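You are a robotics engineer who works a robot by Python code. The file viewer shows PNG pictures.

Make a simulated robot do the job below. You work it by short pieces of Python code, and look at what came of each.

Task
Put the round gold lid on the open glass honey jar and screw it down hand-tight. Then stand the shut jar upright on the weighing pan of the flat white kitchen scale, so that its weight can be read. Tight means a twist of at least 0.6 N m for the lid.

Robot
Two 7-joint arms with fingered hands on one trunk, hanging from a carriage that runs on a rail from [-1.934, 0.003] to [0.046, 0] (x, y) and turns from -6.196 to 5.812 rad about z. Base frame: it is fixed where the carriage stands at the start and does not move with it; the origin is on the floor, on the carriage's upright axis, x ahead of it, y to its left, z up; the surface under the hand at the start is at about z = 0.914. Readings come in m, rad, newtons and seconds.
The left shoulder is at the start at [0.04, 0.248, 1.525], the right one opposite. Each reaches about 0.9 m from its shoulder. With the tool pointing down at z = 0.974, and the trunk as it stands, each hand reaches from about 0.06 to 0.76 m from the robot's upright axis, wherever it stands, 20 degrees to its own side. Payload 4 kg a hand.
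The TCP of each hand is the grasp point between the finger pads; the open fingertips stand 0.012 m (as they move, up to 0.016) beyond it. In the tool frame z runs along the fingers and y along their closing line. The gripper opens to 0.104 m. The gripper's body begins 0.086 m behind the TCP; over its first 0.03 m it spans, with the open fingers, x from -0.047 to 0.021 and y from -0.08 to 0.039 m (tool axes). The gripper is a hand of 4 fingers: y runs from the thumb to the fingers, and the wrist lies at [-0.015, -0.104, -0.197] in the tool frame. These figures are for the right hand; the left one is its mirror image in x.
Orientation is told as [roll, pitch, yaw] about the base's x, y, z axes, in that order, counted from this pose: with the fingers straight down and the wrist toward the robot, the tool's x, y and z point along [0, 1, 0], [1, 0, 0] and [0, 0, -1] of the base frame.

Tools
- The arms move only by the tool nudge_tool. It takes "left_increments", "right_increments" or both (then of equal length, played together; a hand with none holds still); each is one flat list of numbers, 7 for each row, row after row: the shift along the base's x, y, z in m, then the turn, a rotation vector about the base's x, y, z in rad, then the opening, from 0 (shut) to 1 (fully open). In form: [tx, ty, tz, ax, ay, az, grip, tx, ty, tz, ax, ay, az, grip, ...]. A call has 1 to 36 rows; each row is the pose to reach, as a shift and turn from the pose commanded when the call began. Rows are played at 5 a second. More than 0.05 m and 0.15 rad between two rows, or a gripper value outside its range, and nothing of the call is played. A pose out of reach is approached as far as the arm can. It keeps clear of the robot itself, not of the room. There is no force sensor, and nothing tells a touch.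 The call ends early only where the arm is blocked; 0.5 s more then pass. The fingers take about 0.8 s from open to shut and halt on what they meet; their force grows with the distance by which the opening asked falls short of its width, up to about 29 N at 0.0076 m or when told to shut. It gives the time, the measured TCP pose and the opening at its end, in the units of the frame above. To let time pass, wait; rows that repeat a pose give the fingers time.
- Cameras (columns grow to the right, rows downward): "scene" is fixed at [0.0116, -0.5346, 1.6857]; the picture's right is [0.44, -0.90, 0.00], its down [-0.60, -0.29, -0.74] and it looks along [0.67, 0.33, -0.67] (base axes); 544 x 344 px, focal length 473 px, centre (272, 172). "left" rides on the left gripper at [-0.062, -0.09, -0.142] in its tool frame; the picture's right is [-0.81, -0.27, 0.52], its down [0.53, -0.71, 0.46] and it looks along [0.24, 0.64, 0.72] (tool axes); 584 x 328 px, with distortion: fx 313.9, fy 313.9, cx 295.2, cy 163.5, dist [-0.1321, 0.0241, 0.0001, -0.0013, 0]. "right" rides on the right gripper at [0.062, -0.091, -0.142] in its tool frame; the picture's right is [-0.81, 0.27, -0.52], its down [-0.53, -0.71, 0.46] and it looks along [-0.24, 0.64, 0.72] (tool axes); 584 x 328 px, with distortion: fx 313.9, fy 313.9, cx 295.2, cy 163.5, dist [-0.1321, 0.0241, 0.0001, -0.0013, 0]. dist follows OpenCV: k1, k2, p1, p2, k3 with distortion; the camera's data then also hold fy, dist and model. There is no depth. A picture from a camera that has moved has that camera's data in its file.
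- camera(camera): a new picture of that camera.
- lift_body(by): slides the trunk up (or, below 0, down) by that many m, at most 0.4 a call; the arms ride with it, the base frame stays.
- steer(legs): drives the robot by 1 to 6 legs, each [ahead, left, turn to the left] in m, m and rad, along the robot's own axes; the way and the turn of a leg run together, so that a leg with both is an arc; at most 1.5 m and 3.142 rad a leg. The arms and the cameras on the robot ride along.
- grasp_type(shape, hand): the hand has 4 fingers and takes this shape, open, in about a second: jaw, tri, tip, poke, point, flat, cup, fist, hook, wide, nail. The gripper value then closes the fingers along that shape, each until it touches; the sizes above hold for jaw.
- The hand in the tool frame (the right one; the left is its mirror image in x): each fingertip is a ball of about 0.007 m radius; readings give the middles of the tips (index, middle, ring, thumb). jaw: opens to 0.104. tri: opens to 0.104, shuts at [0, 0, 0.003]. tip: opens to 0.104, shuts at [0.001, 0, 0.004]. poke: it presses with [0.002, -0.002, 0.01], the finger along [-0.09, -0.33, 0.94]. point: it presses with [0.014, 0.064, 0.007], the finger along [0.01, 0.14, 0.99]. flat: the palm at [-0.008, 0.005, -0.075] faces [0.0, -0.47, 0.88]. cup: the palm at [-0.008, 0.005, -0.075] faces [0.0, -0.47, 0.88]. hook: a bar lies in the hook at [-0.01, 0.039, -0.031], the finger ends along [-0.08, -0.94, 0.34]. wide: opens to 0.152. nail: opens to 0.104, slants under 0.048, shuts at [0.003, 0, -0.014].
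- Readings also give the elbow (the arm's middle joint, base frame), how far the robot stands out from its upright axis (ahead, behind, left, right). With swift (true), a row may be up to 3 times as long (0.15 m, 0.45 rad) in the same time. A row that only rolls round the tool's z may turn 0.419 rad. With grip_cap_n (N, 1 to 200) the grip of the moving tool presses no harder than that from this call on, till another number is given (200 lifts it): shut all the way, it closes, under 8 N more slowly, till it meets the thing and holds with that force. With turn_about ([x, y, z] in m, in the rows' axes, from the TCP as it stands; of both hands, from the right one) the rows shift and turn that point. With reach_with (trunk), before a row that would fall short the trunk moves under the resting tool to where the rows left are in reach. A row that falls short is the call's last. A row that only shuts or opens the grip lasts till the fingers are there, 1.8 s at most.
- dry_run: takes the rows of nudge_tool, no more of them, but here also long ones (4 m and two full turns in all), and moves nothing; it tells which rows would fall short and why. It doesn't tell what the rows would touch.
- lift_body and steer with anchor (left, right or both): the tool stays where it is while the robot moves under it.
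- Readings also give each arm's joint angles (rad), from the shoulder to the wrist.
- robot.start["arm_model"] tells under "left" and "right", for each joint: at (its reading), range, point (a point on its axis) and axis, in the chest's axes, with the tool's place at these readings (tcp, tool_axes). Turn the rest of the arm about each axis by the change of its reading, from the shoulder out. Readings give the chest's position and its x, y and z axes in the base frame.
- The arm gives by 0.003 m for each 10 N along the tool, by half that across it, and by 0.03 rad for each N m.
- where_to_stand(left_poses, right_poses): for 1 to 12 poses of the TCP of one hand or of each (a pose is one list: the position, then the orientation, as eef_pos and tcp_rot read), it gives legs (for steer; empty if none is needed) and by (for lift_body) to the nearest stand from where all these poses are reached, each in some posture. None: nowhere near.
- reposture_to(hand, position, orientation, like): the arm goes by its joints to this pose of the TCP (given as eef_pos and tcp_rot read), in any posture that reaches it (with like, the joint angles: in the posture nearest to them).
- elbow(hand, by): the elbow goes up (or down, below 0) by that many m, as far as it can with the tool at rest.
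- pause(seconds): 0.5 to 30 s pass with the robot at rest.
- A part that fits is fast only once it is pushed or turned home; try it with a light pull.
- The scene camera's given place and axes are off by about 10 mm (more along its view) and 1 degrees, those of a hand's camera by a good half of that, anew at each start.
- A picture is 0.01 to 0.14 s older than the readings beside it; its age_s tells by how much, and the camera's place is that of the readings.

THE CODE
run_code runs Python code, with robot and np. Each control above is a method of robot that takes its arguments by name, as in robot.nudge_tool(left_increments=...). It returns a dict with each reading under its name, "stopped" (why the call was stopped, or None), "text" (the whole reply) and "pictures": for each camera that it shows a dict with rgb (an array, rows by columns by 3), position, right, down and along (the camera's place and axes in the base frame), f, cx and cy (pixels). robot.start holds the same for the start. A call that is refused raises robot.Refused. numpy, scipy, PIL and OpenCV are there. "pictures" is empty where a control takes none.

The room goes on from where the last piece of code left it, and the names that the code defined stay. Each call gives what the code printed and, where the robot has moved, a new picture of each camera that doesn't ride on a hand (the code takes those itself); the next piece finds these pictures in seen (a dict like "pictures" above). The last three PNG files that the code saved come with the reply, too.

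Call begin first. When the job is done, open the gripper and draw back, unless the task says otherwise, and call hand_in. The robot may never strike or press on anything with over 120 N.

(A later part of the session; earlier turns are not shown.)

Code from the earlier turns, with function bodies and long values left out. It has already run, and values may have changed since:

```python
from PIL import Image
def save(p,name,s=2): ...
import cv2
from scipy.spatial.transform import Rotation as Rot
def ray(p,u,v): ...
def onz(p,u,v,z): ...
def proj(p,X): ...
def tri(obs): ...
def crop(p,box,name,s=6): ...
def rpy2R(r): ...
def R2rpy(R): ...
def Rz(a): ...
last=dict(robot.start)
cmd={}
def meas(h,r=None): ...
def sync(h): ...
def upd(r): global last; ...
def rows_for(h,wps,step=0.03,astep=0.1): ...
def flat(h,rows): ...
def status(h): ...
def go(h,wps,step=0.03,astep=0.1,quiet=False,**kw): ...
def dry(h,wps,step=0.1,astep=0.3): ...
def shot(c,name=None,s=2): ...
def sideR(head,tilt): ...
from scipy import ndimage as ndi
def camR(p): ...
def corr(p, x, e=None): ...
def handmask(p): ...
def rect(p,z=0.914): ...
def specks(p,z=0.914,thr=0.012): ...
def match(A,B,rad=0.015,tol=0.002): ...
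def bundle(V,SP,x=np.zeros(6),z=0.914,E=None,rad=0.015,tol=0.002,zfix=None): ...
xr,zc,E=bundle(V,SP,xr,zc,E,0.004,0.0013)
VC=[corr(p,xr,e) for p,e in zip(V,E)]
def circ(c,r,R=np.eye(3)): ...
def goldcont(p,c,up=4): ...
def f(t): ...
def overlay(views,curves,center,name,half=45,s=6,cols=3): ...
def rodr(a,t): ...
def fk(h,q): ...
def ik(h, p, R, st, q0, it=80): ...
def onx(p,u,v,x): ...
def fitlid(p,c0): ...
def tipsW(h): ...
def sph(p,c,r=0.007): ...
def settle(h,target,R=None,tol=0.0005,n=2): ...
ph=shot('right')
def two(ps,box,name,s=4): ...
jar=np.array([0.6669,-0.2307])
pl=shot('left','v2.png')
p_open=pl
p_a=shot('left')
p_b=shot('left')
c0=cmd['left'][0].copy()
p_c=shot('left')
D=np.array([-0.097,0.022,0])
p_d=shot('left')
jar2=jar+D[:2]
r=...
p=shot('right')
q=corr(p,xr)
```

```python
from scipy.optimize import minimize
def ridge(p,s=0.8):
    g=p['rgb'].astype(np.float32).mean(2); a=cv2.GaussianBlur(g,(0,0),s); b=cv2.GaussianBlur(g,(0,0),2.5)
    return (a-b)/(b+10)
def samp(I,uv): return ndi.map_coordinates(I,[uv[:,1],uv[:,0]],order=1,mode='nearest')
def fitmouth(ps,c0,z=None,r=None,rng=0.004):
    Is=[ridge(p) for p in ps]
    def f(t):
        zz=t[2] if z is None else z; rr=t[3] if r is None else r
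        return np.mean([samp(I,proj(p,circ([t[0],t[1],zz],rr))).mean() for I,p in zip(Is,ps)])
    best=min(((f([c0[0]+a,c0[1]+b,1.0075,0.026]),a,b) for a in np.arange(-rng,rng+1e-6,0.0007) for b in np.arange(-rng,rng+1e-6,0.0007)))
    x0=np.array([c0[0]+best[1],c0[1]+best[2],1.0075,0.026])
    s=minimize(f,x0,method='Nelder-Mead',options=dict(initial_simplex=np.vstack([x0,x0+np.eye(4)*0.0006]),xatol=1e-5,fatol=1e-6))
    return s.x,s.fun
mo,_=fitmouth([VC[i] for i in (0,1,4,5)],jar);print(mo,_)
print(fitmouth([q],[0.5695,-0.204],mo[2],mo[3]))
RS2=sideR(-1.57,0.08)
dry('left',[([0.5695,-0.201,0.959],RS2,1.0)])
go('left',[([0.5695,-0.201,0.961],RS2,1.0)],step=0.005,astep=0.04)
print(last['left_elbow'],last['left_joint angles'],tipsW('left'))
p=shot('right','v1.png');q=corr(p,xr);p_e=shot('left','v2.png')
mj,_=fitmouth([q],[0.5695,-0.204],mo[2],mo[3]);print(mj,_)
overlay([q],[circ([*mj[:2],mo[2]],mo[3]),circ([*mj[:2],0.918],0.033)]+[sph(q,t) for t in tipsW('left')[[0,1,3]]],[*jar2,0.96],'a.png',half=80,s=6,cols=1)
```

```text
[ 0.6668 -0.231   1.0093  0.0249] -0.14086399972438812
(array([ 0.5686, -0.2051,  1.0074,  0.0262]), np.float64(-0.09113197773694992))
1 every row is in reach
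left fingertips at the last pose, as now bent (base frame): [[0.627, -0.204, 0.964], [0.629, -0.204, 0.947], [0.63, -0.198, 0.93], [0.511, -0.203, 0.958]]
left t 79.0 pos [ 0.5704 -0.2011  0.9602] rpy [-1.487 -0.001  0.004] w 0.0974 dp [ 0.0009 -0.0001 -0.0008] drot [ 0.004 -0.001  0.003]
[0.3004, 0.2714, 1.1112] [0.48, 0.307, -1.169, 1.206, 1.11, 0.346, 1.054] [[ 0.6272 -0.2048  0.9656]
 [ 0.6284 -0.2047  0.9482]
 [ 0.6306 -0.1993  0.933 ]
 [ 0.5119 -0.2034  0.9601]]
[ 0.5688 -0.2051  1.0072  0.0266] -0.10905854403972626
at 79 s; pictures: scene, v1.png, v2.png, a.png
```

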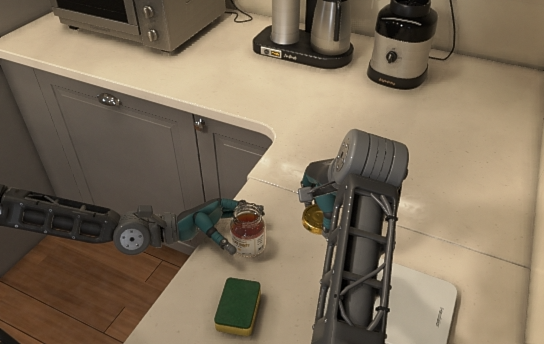

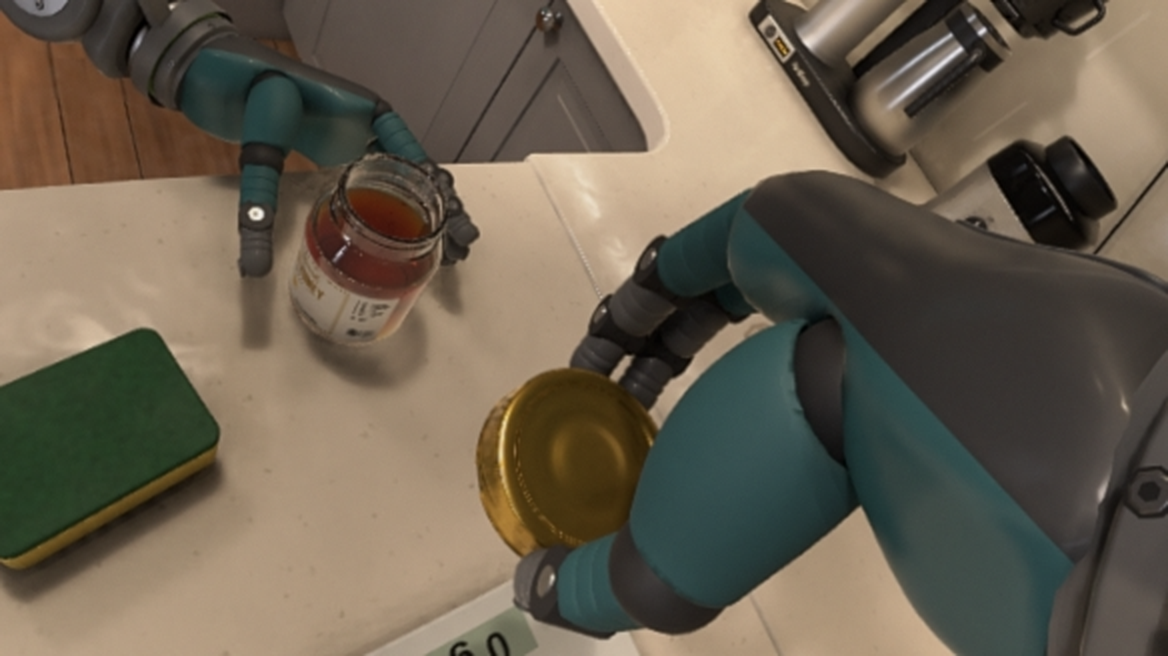

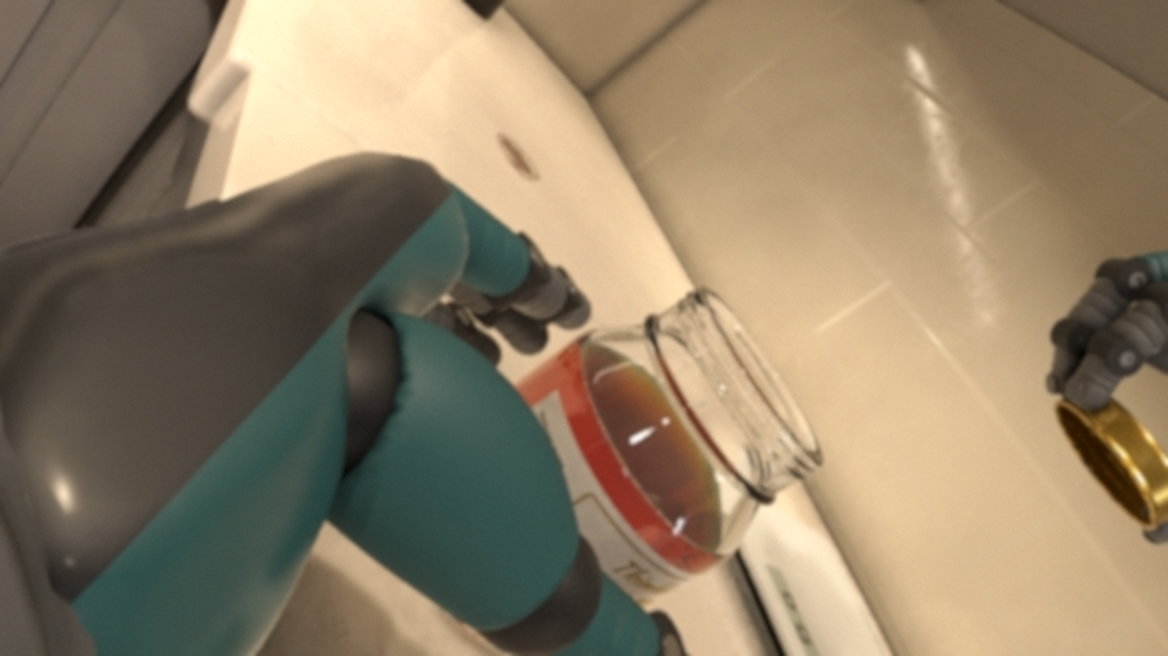

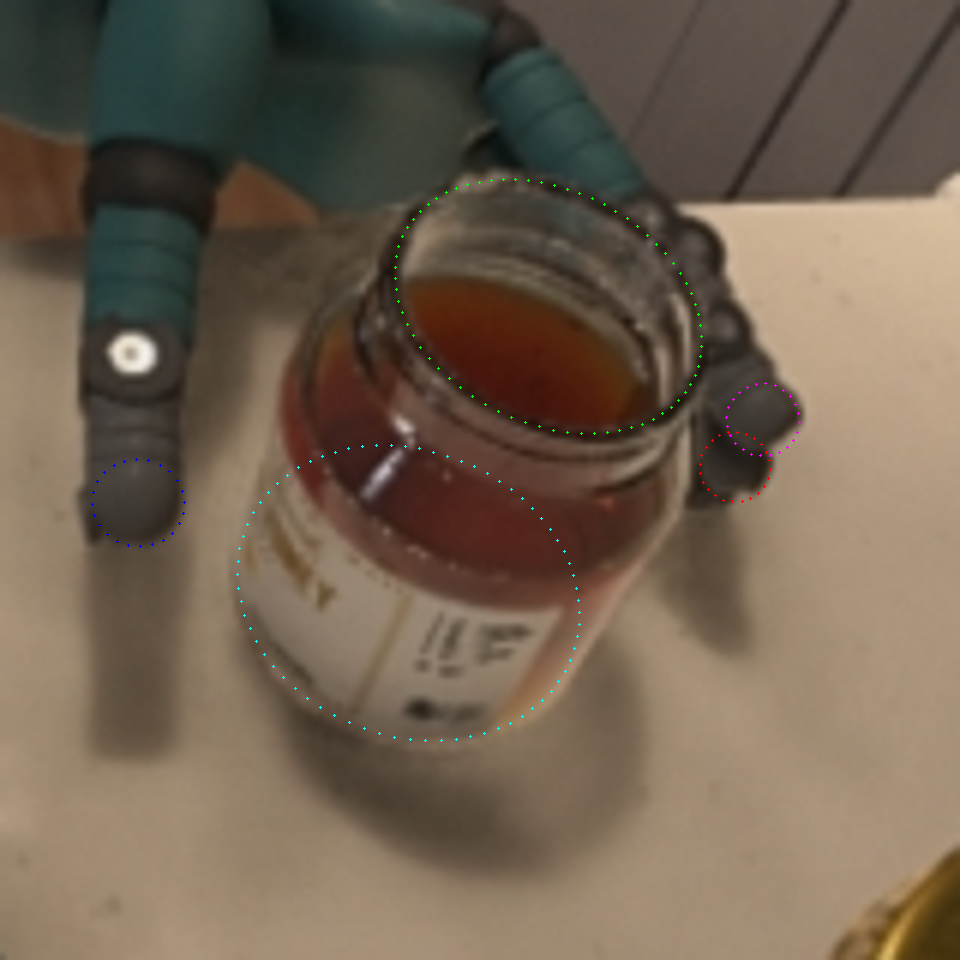

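```python
go('left',[([0.5685,-0.203,0.959],RS2,0.8)])
p_open=shot('left')
r=go('left',[(None,None,0.0)],grip_cap_n=6);print(r['left_fingertips'])
p_a=shot('left')
r=go('left',[(None,None,0.0)]*3,grip_cap_n=16);print(r['left_fingertips'])
upd(robot.pause(seconds=3))
p_b=shot('left');p=shot('right');q=corr(p,xr);print(last['left_width'],last['left_fingertips'])
two([p_open,p_a,p_b],(230,110,430,328),'b.png',3)
mj2,_=fitmouth([q],mj[:2],mo[2],mo[3]);print(mj2,_)
overlay([q],[circ([*mj2[:2],mo[2]],mo[3]),circ([*mj2[:2],0.918],0.033)]+[sph(q,t) for t in tipsW('left')[[0,1,3]]],[*jar2,0.96],'a.png',half=80,s=6,cols=1)
```

```text
left t 81.9 pos [ 0.5681 -0.2033  0.9578] rpy [-1.487 -0.001  0.004] w 0.0859 dp [-0.0004 -0.0003 -0.0012] drot [ 0.004 -0.001  0.003]
left t 83.4 pos [ 0.568  -0.2035  0.9578] rpy [-1.487 -0.001  0.004] w 0.0673 dp [-0.0005 -0.0005 -0.0012] drot [ 0.004 -0.001  0.003]
[[-0.0055, 0.0409, 0.0045], [0.0113, 0.0414, 0.0048], [0.0265, 0.0405, -0.0003], [-0.0001, -0.0381, 0.0034]]
left t 84.1 pos [ 0.568  -0.2038  0.958 ] rpy [-1.487 -0.003  0.004] w 0.0632 dp [-0.0005 -0.0008 -0.001 ] drot [ 0.004 -0.003  0.003]
[[-0.0052, 0.0392, 0.0036], [0.0105, 0.0405, 0.0045], [0.0278, 0.0387, 0.0003], [0.0002, -0.0383, 0.0035]]
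0.063 [[-0.0052, 0.0392, 0.0036], [0.0105, 0.0405, 0.0045], [0.0268, 0.0384, 0.0003], [0.0002, -0.0383, 0.0035]]
[ 0.5684 -0.2048  1.0069  0.0266] -0.1426992565393448
at 87 s; pictures: scene, b.png, a.png
```

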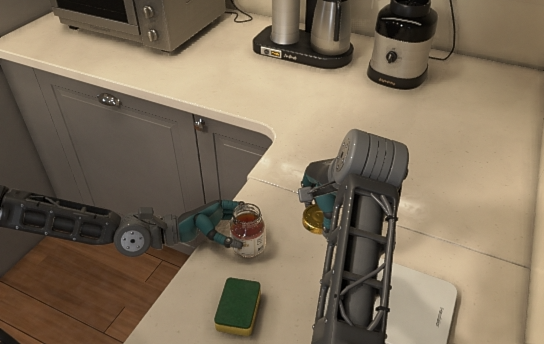

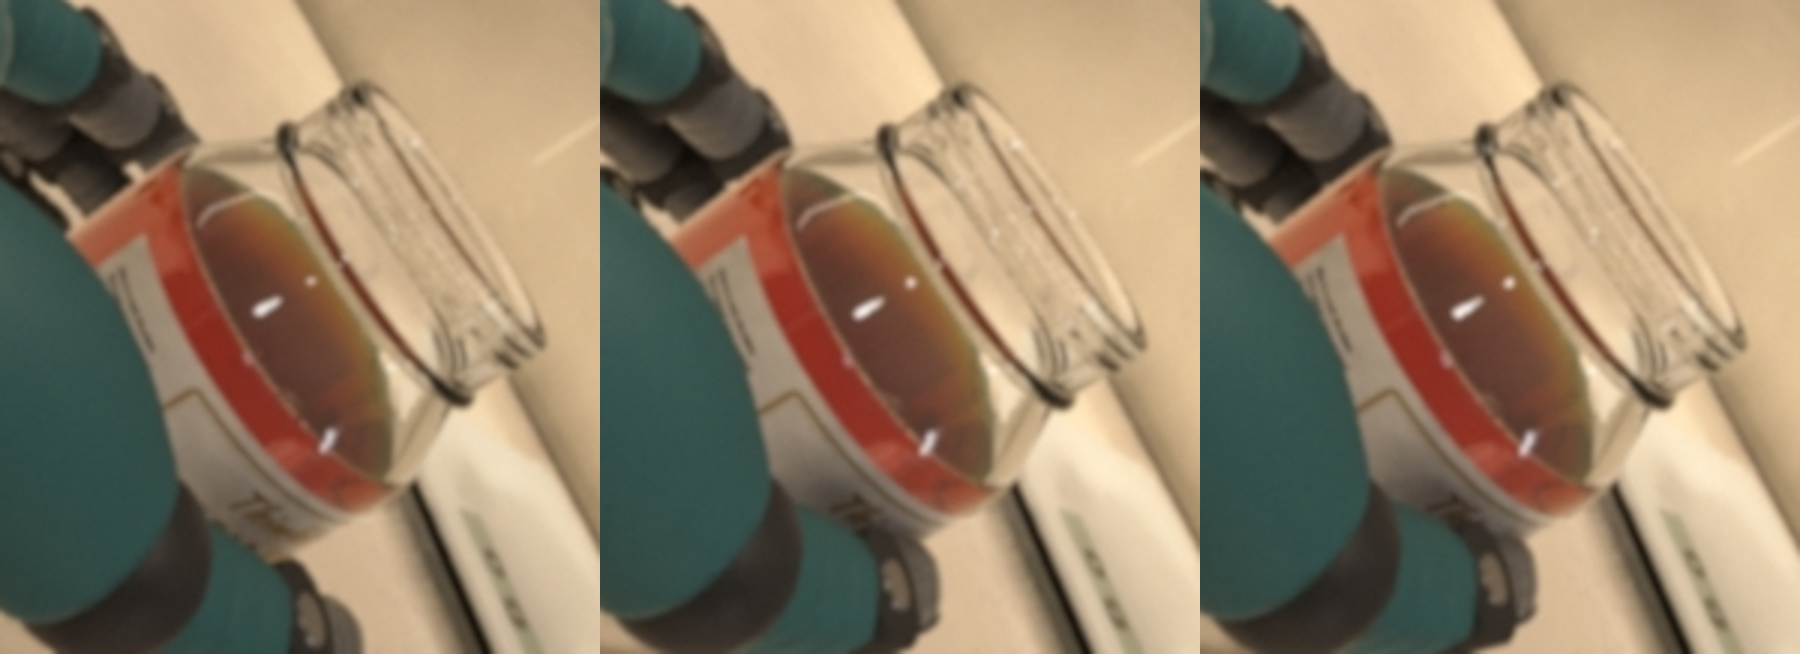

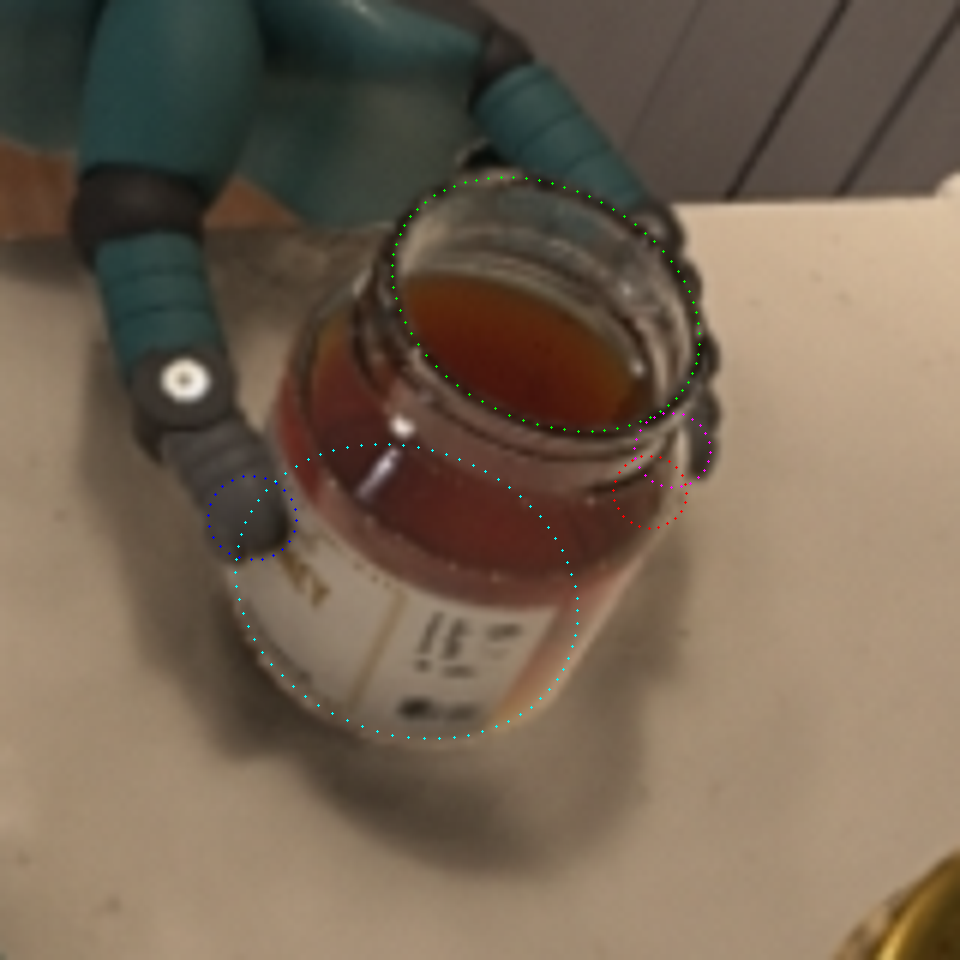

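```python
Rl=rpy2R([0,0,1.4])
go('right',[([0.60,-0.27,1.07],rpy2R([0,0,1.2]),None)],step=0.025)
q1=corr(shot('right'),xr)
go('right',[([0.625,-0.235,1.06],Rl,None)],step=0.025)
q2=corr(shot('right'),xr)
for qq in (q1,q2): print(fitmouth([qq],mj2[:2],mo[2],mo[3]))
mj3,_=fitmouth([q,q1,q2],mj2[:2]);print(mj3,_)
overlay([q1,q2],[circ(mj3[:3],mj3[3])],[*mj3[:2],0.99],'a.png',half=70,s=5,cols=2)
go('right',[([*mj3[:2],1.06],Rl,None),([*mj3[:2],1.032],Rl,None)],step=0.012)
settle('right',[*mj3[:2],1.032],Rl,n=1)
print(last['right_elbow'],last['right_joint angles'])
pr=shot('right','v1.png');pl=shot('left');crop(pl,(280,90,480,290),'b.png',5)
```

```text
right t 88.7 pos [ 0.5998 -0.2696  1.07  ] rpy [-0.002  0.004  1.202] w 0.0502 dp [-0.0002  0.0004  0.    ] drot [-0.004 -0.     0.002]
right t 89.6 pos [ 0.6261 -0.2347  1.0595] rpy [ 0.005 -0.001  1.403] w 0.0502 dp [ 0.0011  0.0003 -0.0005] drot [0.002 0.005 0.003]
(array([ 0.5719, -0.2054,  1.0074,  0.0265]), np.float64(-0.08314463496208191))
(array([ 0.5709, -0.2075,  1.0078,  0.0259]), np.float64(-0.0933307558298111))
[ 0.5721 -0.2016  1.0053  0.0266] -0.07180216908454895
right t 91.7 pos [ 0.5727 -0.2021  1.0314] rpy [0.005 0.001 1.401] w 0.0503 dp [ 0.0006 -0.0005 -0.0006] drot [-0.     0.005  0.001]
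right t 92.2 pos [ 0.5712 -0.201   1.0335] rpy [-0.001 -0.006  1.398] w 0.0503 dp [-0.0004  0.0001  0.0009] drot [ 0.006  0.003 -0.001]
[0.2298, -0.3991, 1.1827] [0.768, 0.374, -0.7, 1.34, 1.29, -1.447, -1.058]
at 92 s; pictures: scene, a.png, v1.png, b.png
```

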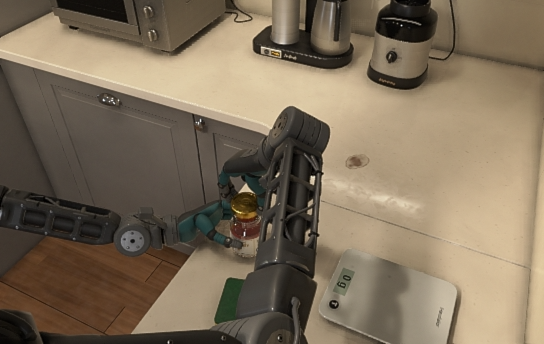

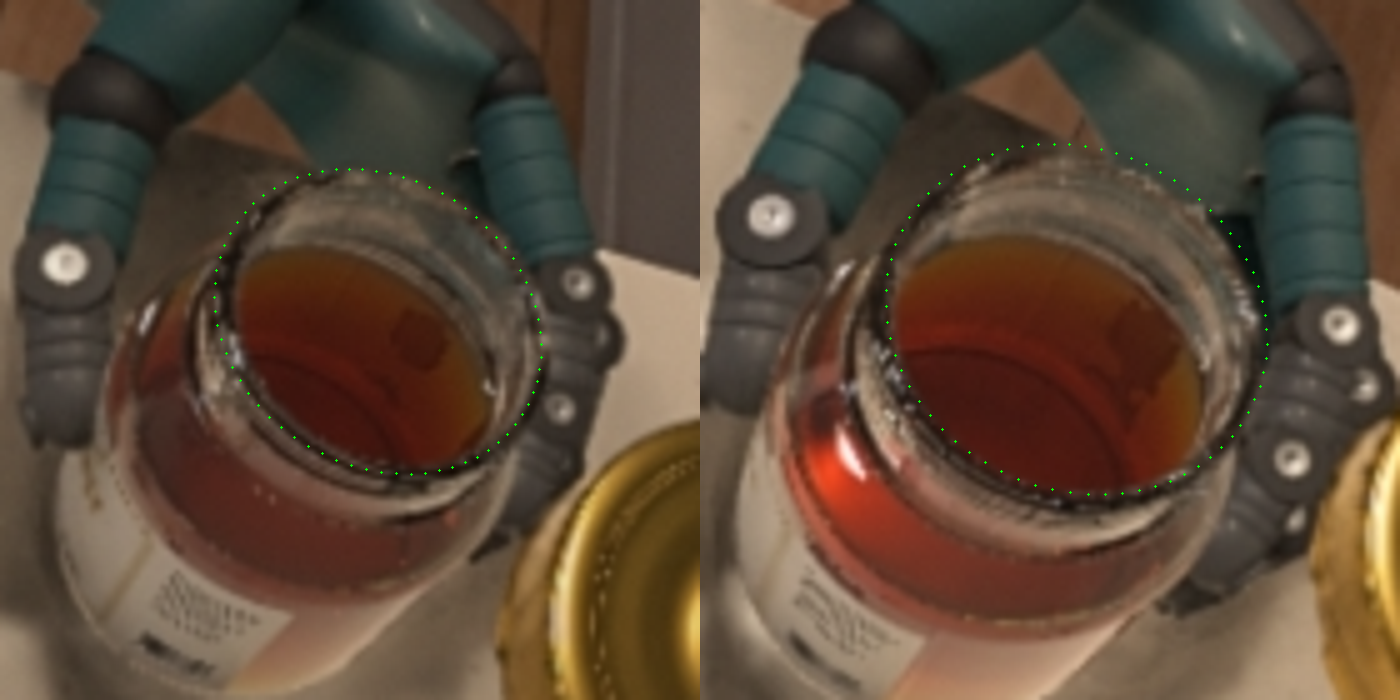

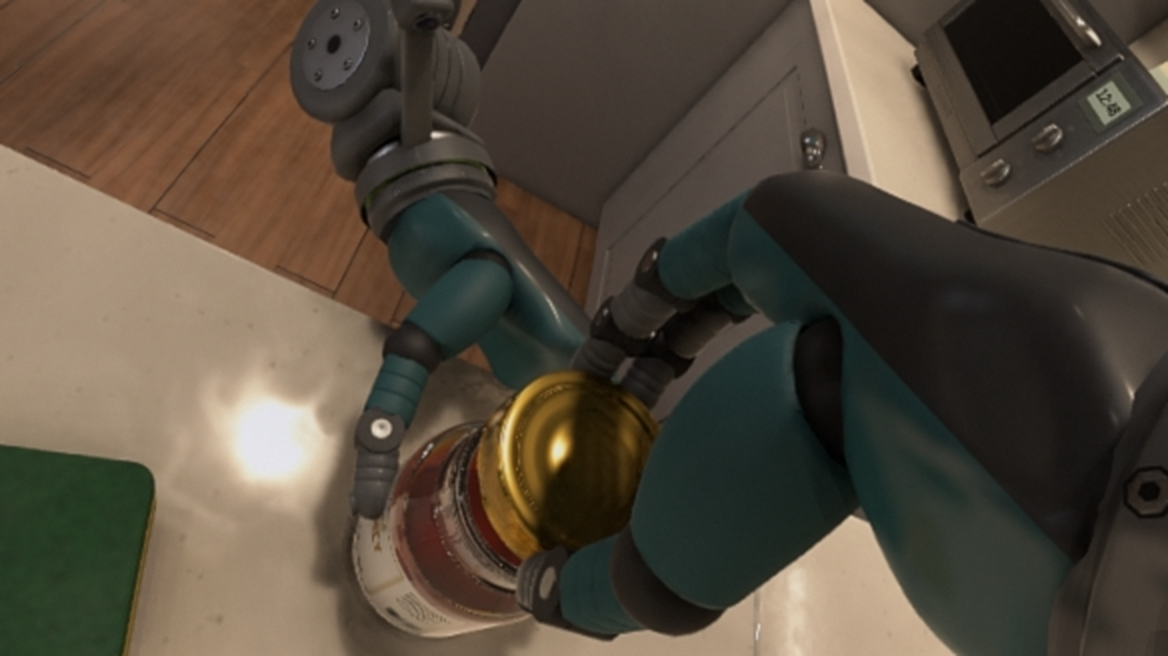

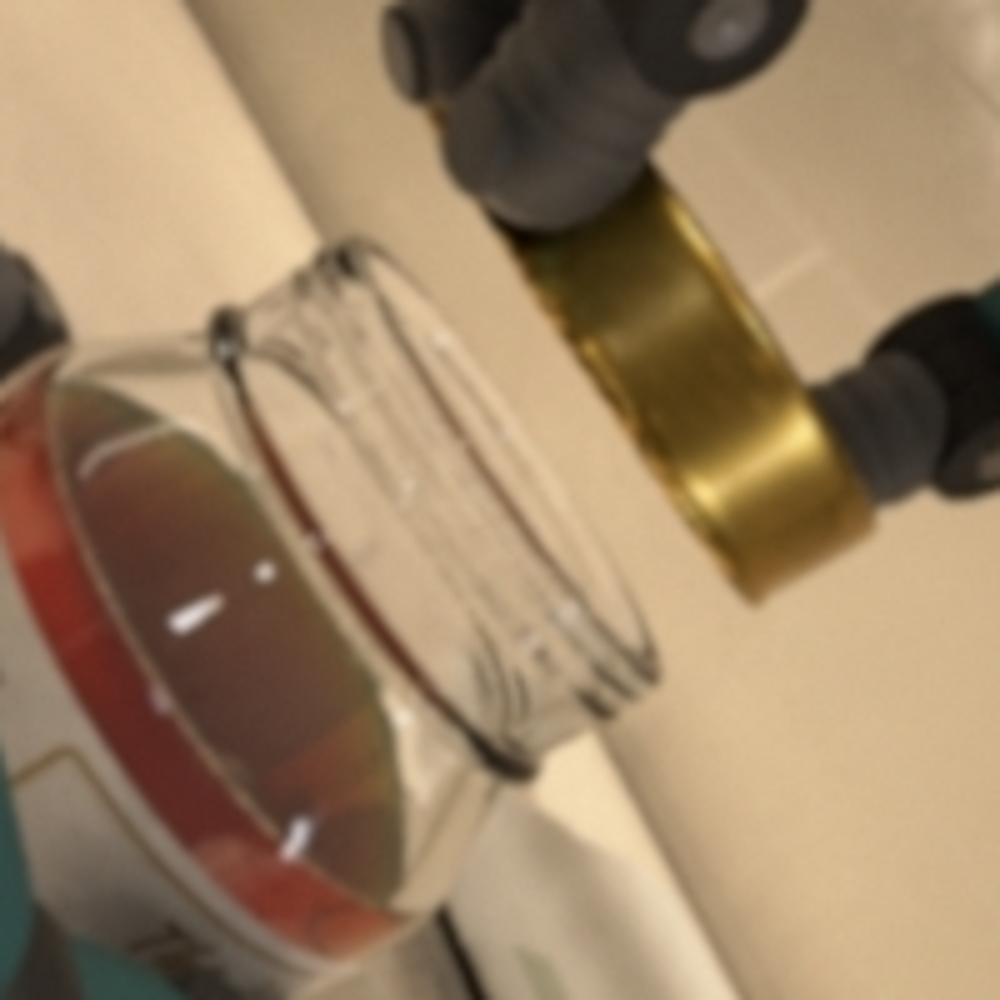

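```python
def level(p,c,w=0.05,h=0.035,res=0.0001,grid=True):
    # picture of the upright plane through c that faces the camera
    c=np.array(c,float); d=c-p['position']; d[2]=0; d/=np.linalg.norm(d); a=np.array([d[1],-d[0],0])
    s,t=np.meshgrid(np.arange(-w,w,res),np.arange(h,-h,-res))
    X=c+s[...,None]*a+t[...,None]*np.array([0,0,1.])
    uv=proj(p,X.reshape(-1,3)).astype(np.float32).reshape(s.shape+(2,))
    im=cv2.remap(p['rgb'],uv[...,0],uv[...,1],cv2.INTER_CUBIC)
    if grid:
        for k in np.arange(-0.045,0.0451,0.005):
            x=int(round((k+w)/res)); cv2.line(im,(x,0),(x,12),(0,255,0),1)
        for k in np.arange(-0.03,0.031,0.005):
            y=int(round((h-k)/res)); cv2.line(im,(0,y),(12,y),(0,255,0),1)
    return im,a
upd(robot.pause(seconds=0.5))
pl=shot('left');pr=shot('right');qr=corr(pr,xr);status('right')
C=np.array([0.569,-0.2055,1.01])
im,a=level(pl,C);print(a,pl['position']);Image.fromarray(im).save('a.png')
tp,tR=meas('right')
def lidcurves(tp,tR,o=(0,0),r=0.0287,zb=0.012,zt=-0.0015): return [circ(tp+tR@[o[0],o[1],zb],r,tR),circ(tp+tR@[o[0],o[1],zt],r,tR)]
overlay([qr],lidcurves(tp,tR)+[circ([*C[:2],1.0093],0.0255),circ([*C[:2],0.97],0.034),circ([*C[:2],0.918],0.033)],[*C[:2],1.0],'b.png',half=85,s=6,cols=1)
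```

```text
right t 92.7 pos [ 0.5712 -0.2012  1.0333] rpy [-0.001 -0.006  1.398] w 0.0503 dp [-0.0004 -0.0001  0.0007] drot [ 0.006  0.003 -0.001]
[-0.8321 -0.5546  0.    ] [ 0.4773 -0.0679  1.032 ]
at 93 s; pictures: scene, a.png, b.png
```

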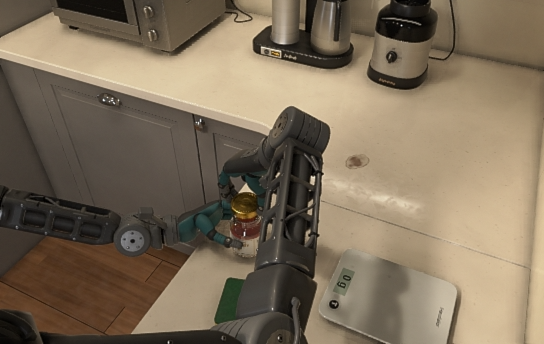

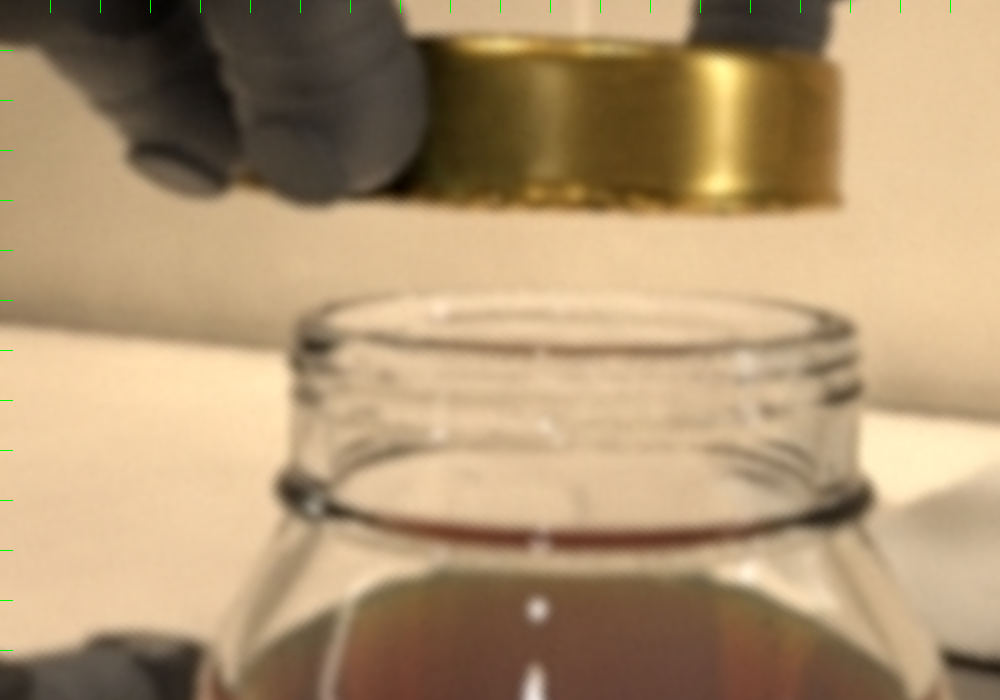

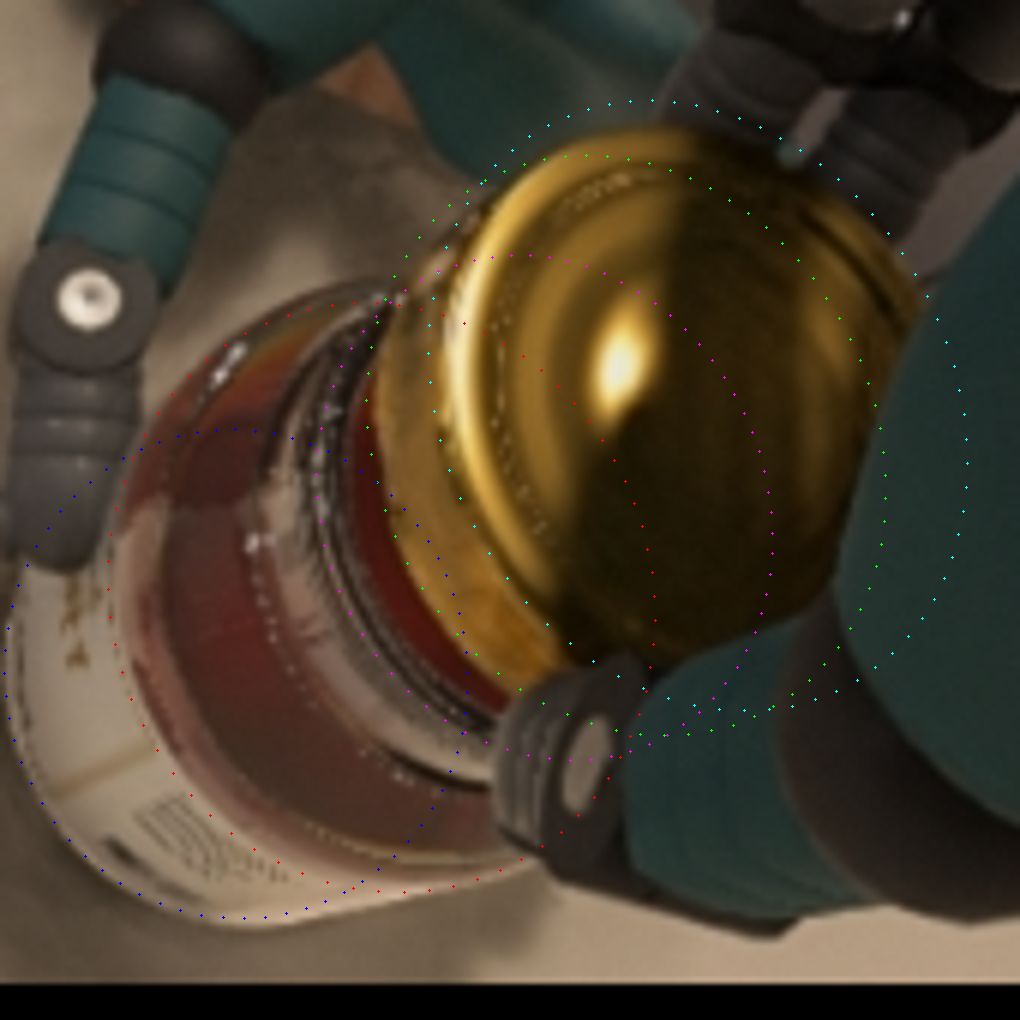

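```python
obs=[(pl,qr,tp,tR)]
ims=[]
for y in (0.55,1.9):
    go('right',[([0.569,-0.2055,1.030],rpy2R([0,0,y]),None)],astep=0.08)
    upd(robot.pause(seconds=0.5));status('right')
    pl=shot('left');qr=corr(shot('right'),xr);tp,tR=meas('right');obs.append((pl,qr,tp,tR))
    ims.append(level(pl,C,h=0.03)[0])
    overlay([qr],lidcurves(tp,tR)+[circ([*C[:2],1.0093],0.0255),circ([*C[:2],0.97],0.034),circ([*C[:2],0.918],0.033)],[*C[:2],1.0],'b%d.png'%len(ims),half=85,s=5,cols=1)
Image.fromarray(np.vstack(ims)).save('a.png')
print(last['right_fingertips'],last['right_joint angles'])
```

```text
right t 95.2 pos [ 0.5693 -0.205   1.0292] rpy [ 0.005 -0.003  0.554] w 0.0501 dp [ 0.0003  0.0005 -0.0008] drot [0.006 0.    0.004]
right t 95.7 pos [ 0.5696 -0.205   1.0294] rpy [ 0.003 -0.004  0.555] w 0.0501 dp [ 0.0006  0.0005 -0.0006] drot [ 0.005 -0.002  0.005]
right t 99.5 pos [ 0.5698 -0.2045  1.0294] rpy [ 0.001 -0.002  1.898] w 0.0501 dp [ 0.0008  0.001  -0.0006] drot [ 0.002  0.002 -0.002]
right t 100.0 pos [ 0.5689 -0.2053  1.0314] rpy [ 0.001 -0.001  1.898] w 0.0501 dp [-0.0001  0.0002  0.0014] drot [ 0.001  0.001 -0.002]
[[0.0083, 0.0311, 0.0033], [-0.0084, 0.0308, 0.0034], [-0.0249, -0.004, -0.0656], [0.0, -0.0353, 0.003]] [0.929, 0.276, -0.803, 1.052, 1.415, -1.681, -1.557]
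at 100 s; pictures: scene, b1.png, b2.png, a.png
```

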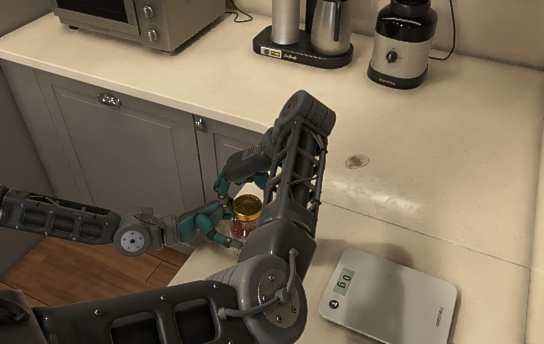

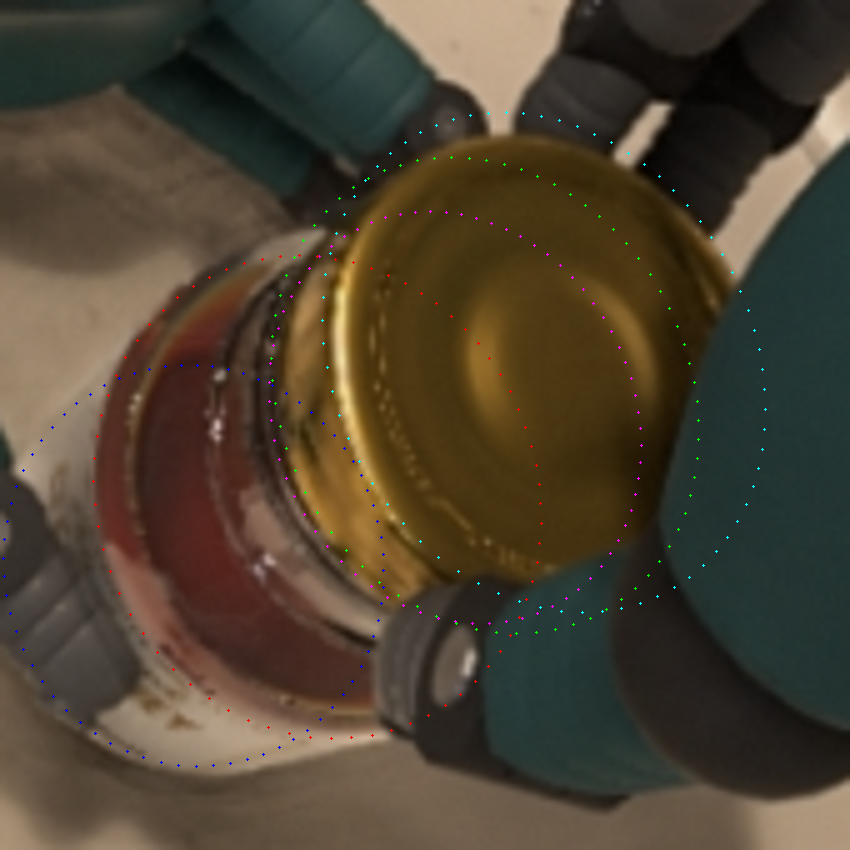

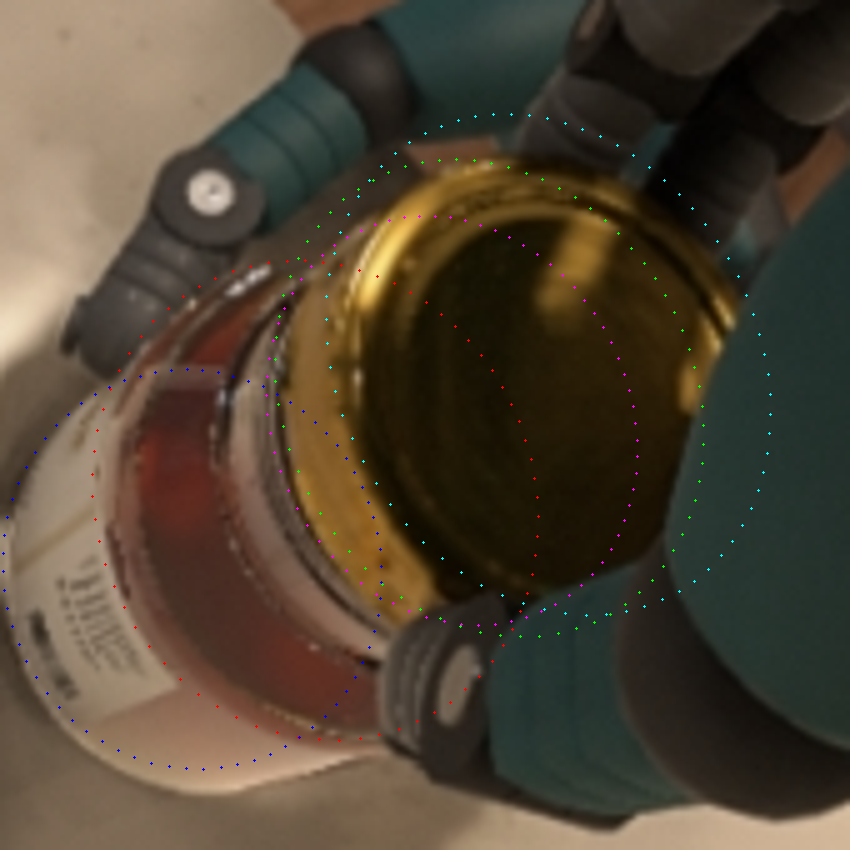

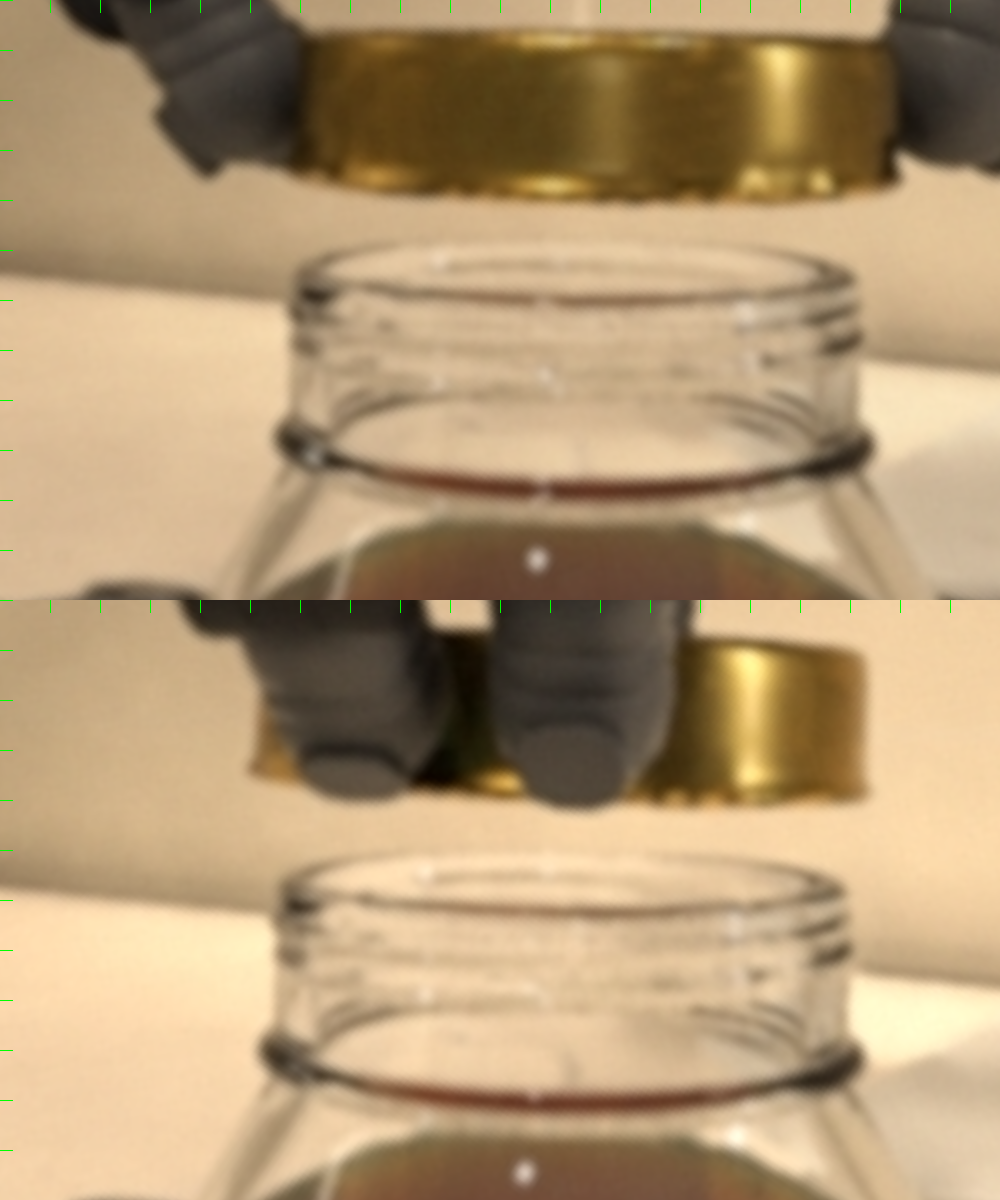

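```python
ps=[ph,obs[0][1],obs[1][1],obs[2][1]]
def edges(p): return cv2.Canny(cv2.GaussianBlur(p['rgb'],(0,0),1.0),15,40)
im=np.vstack([np.hstack([cv2.resize(p['rgb'][60:,220:],None,fx=2.5,fy=2.5,interpolation=cv2.INTER_CUBIC) for p in ps[i:i+2]]) for i in (0,2)])
for y in range(0,im.shape[0],67): cv2.line(im,(0,y),(im.shape[1],y),(0,160,0),1)
Image.fromarray(im).save('a.png')
for o in obs: print(o[2],R2rpy(o[3]),o[3].T@(o[1]['position']-o[2]),o[1]['age_s'],proj(o[1],o[2]))
```

```text
[ 0.5712 -0.2012  1.0333] [-0.001 -0.006  1.398] [ 0.0607 -0.0859 -0.1407] 0.029 [[293.8822 228.9422]]
[ 0.5696 -0.205   1.0294] [ 0.003 -0.004  0.555] [ 0.0609 -0.0874 -0.143 ] 0.043 [[293.2356 227.8886]]
[ 0.5689 -0.2053  1.0314] [ 0.001 -0.001  1.898] [ 0.0597 -0.0884 -0.1413] 0.03 [[293.18   224.3089]]
at 100 s; pictures: a.png
```

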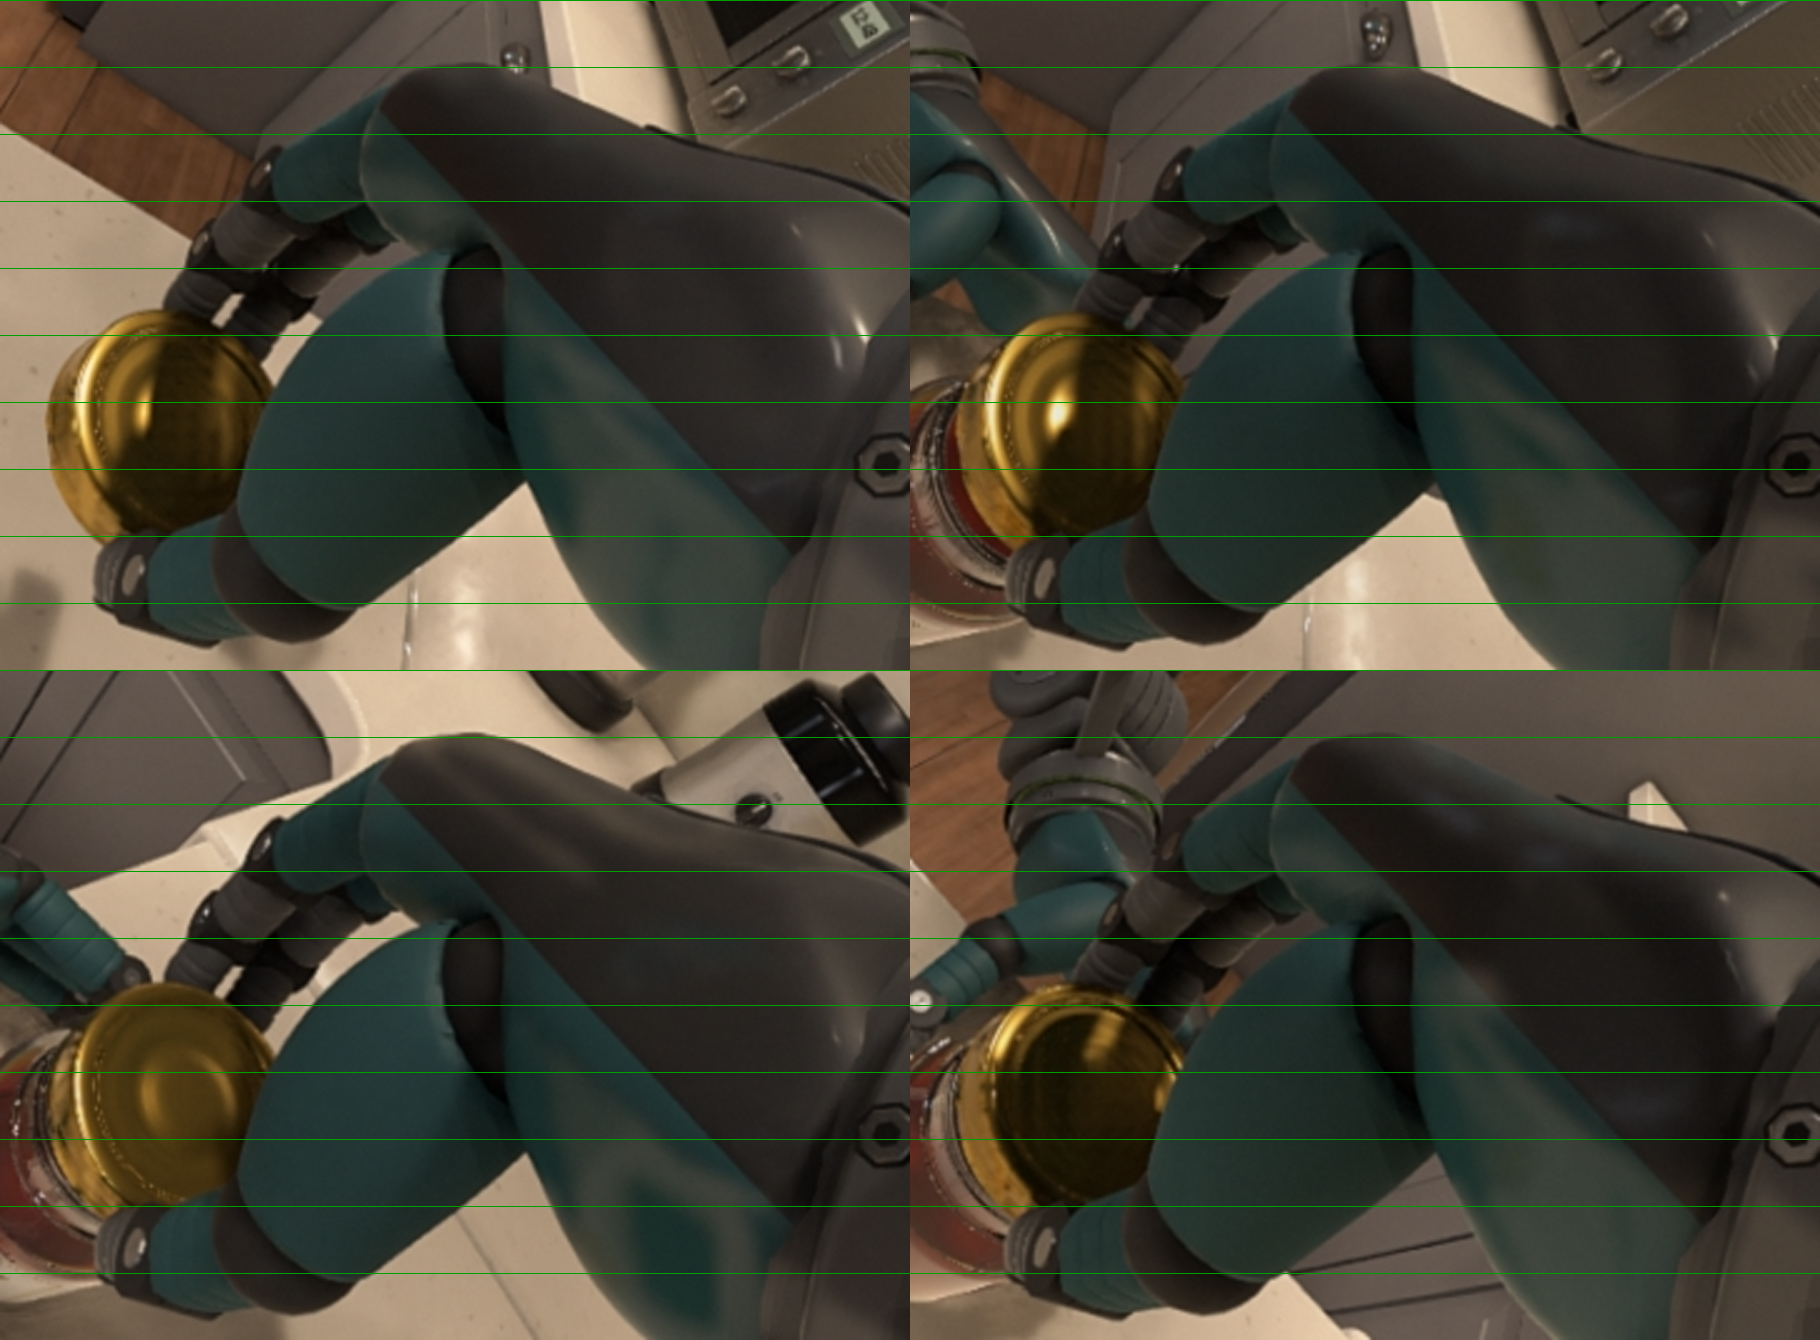

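```python
JC=np.array([0.5692,-0.2053]); OFF=np.array([-0.0008,-0.0015,0.006]); TILT=0.02
def pose(y,z,off=None,tilt=None):
    off=OFF if off is None else off; tilt=TILT if tilt is None else tilt
    R=rpy2R([0,0,y])@Rot.from_rotvec([0,tilt,0]).as_matrix(); o=R@off
    return np.array([JC[0]-o[0],JC[1]-o[1],z]),R
PL0=obs[1][0]
def lview(h=0.025,w=0.045,txt=None):
    p=dict(PL0); p['rgb']=shot('left')['rgb']; im=level(p,C+[0,0,-0.003],w=w,h=h)[0]
    if txt: cv2.putText(im,txt,(20,im.shape[0]-15),0,0.9,(0,0,255),2)
    return im
ims=[]
for z in (1.026,1.022):
    go('right',[(*pose(1.7,z),None)],astep=0.06,step=0.003); upd(robot.pause(seconds=0.5)); ims.append(lview(txt=str(z)))
Image.fromarray(np.vstack(ims)).save('a.png')
pr=shot('right');crop(pr,(170,150,370,328),'b.png',5)
```

```text
right t 101.2 pos [ 0.5682 -0.2056  1.0254] rpy [ 0.019 -0.001  1.697] w 0.0501 dp [-0.0001 -0.0017 -0.0006] drot [ 0.001 -0.001 -0.003]
right t 102.4 pos [ 0.569  -0.2031  1.0213] rpy [ 0.018 -0.003  1.7  ] w 0.0501 dp [ 0.0007  0.0008 -0.0007] drot [ 0.003 -0.002 -0.   ]
at 103 s; pictures: scene, a.png, b.png
```

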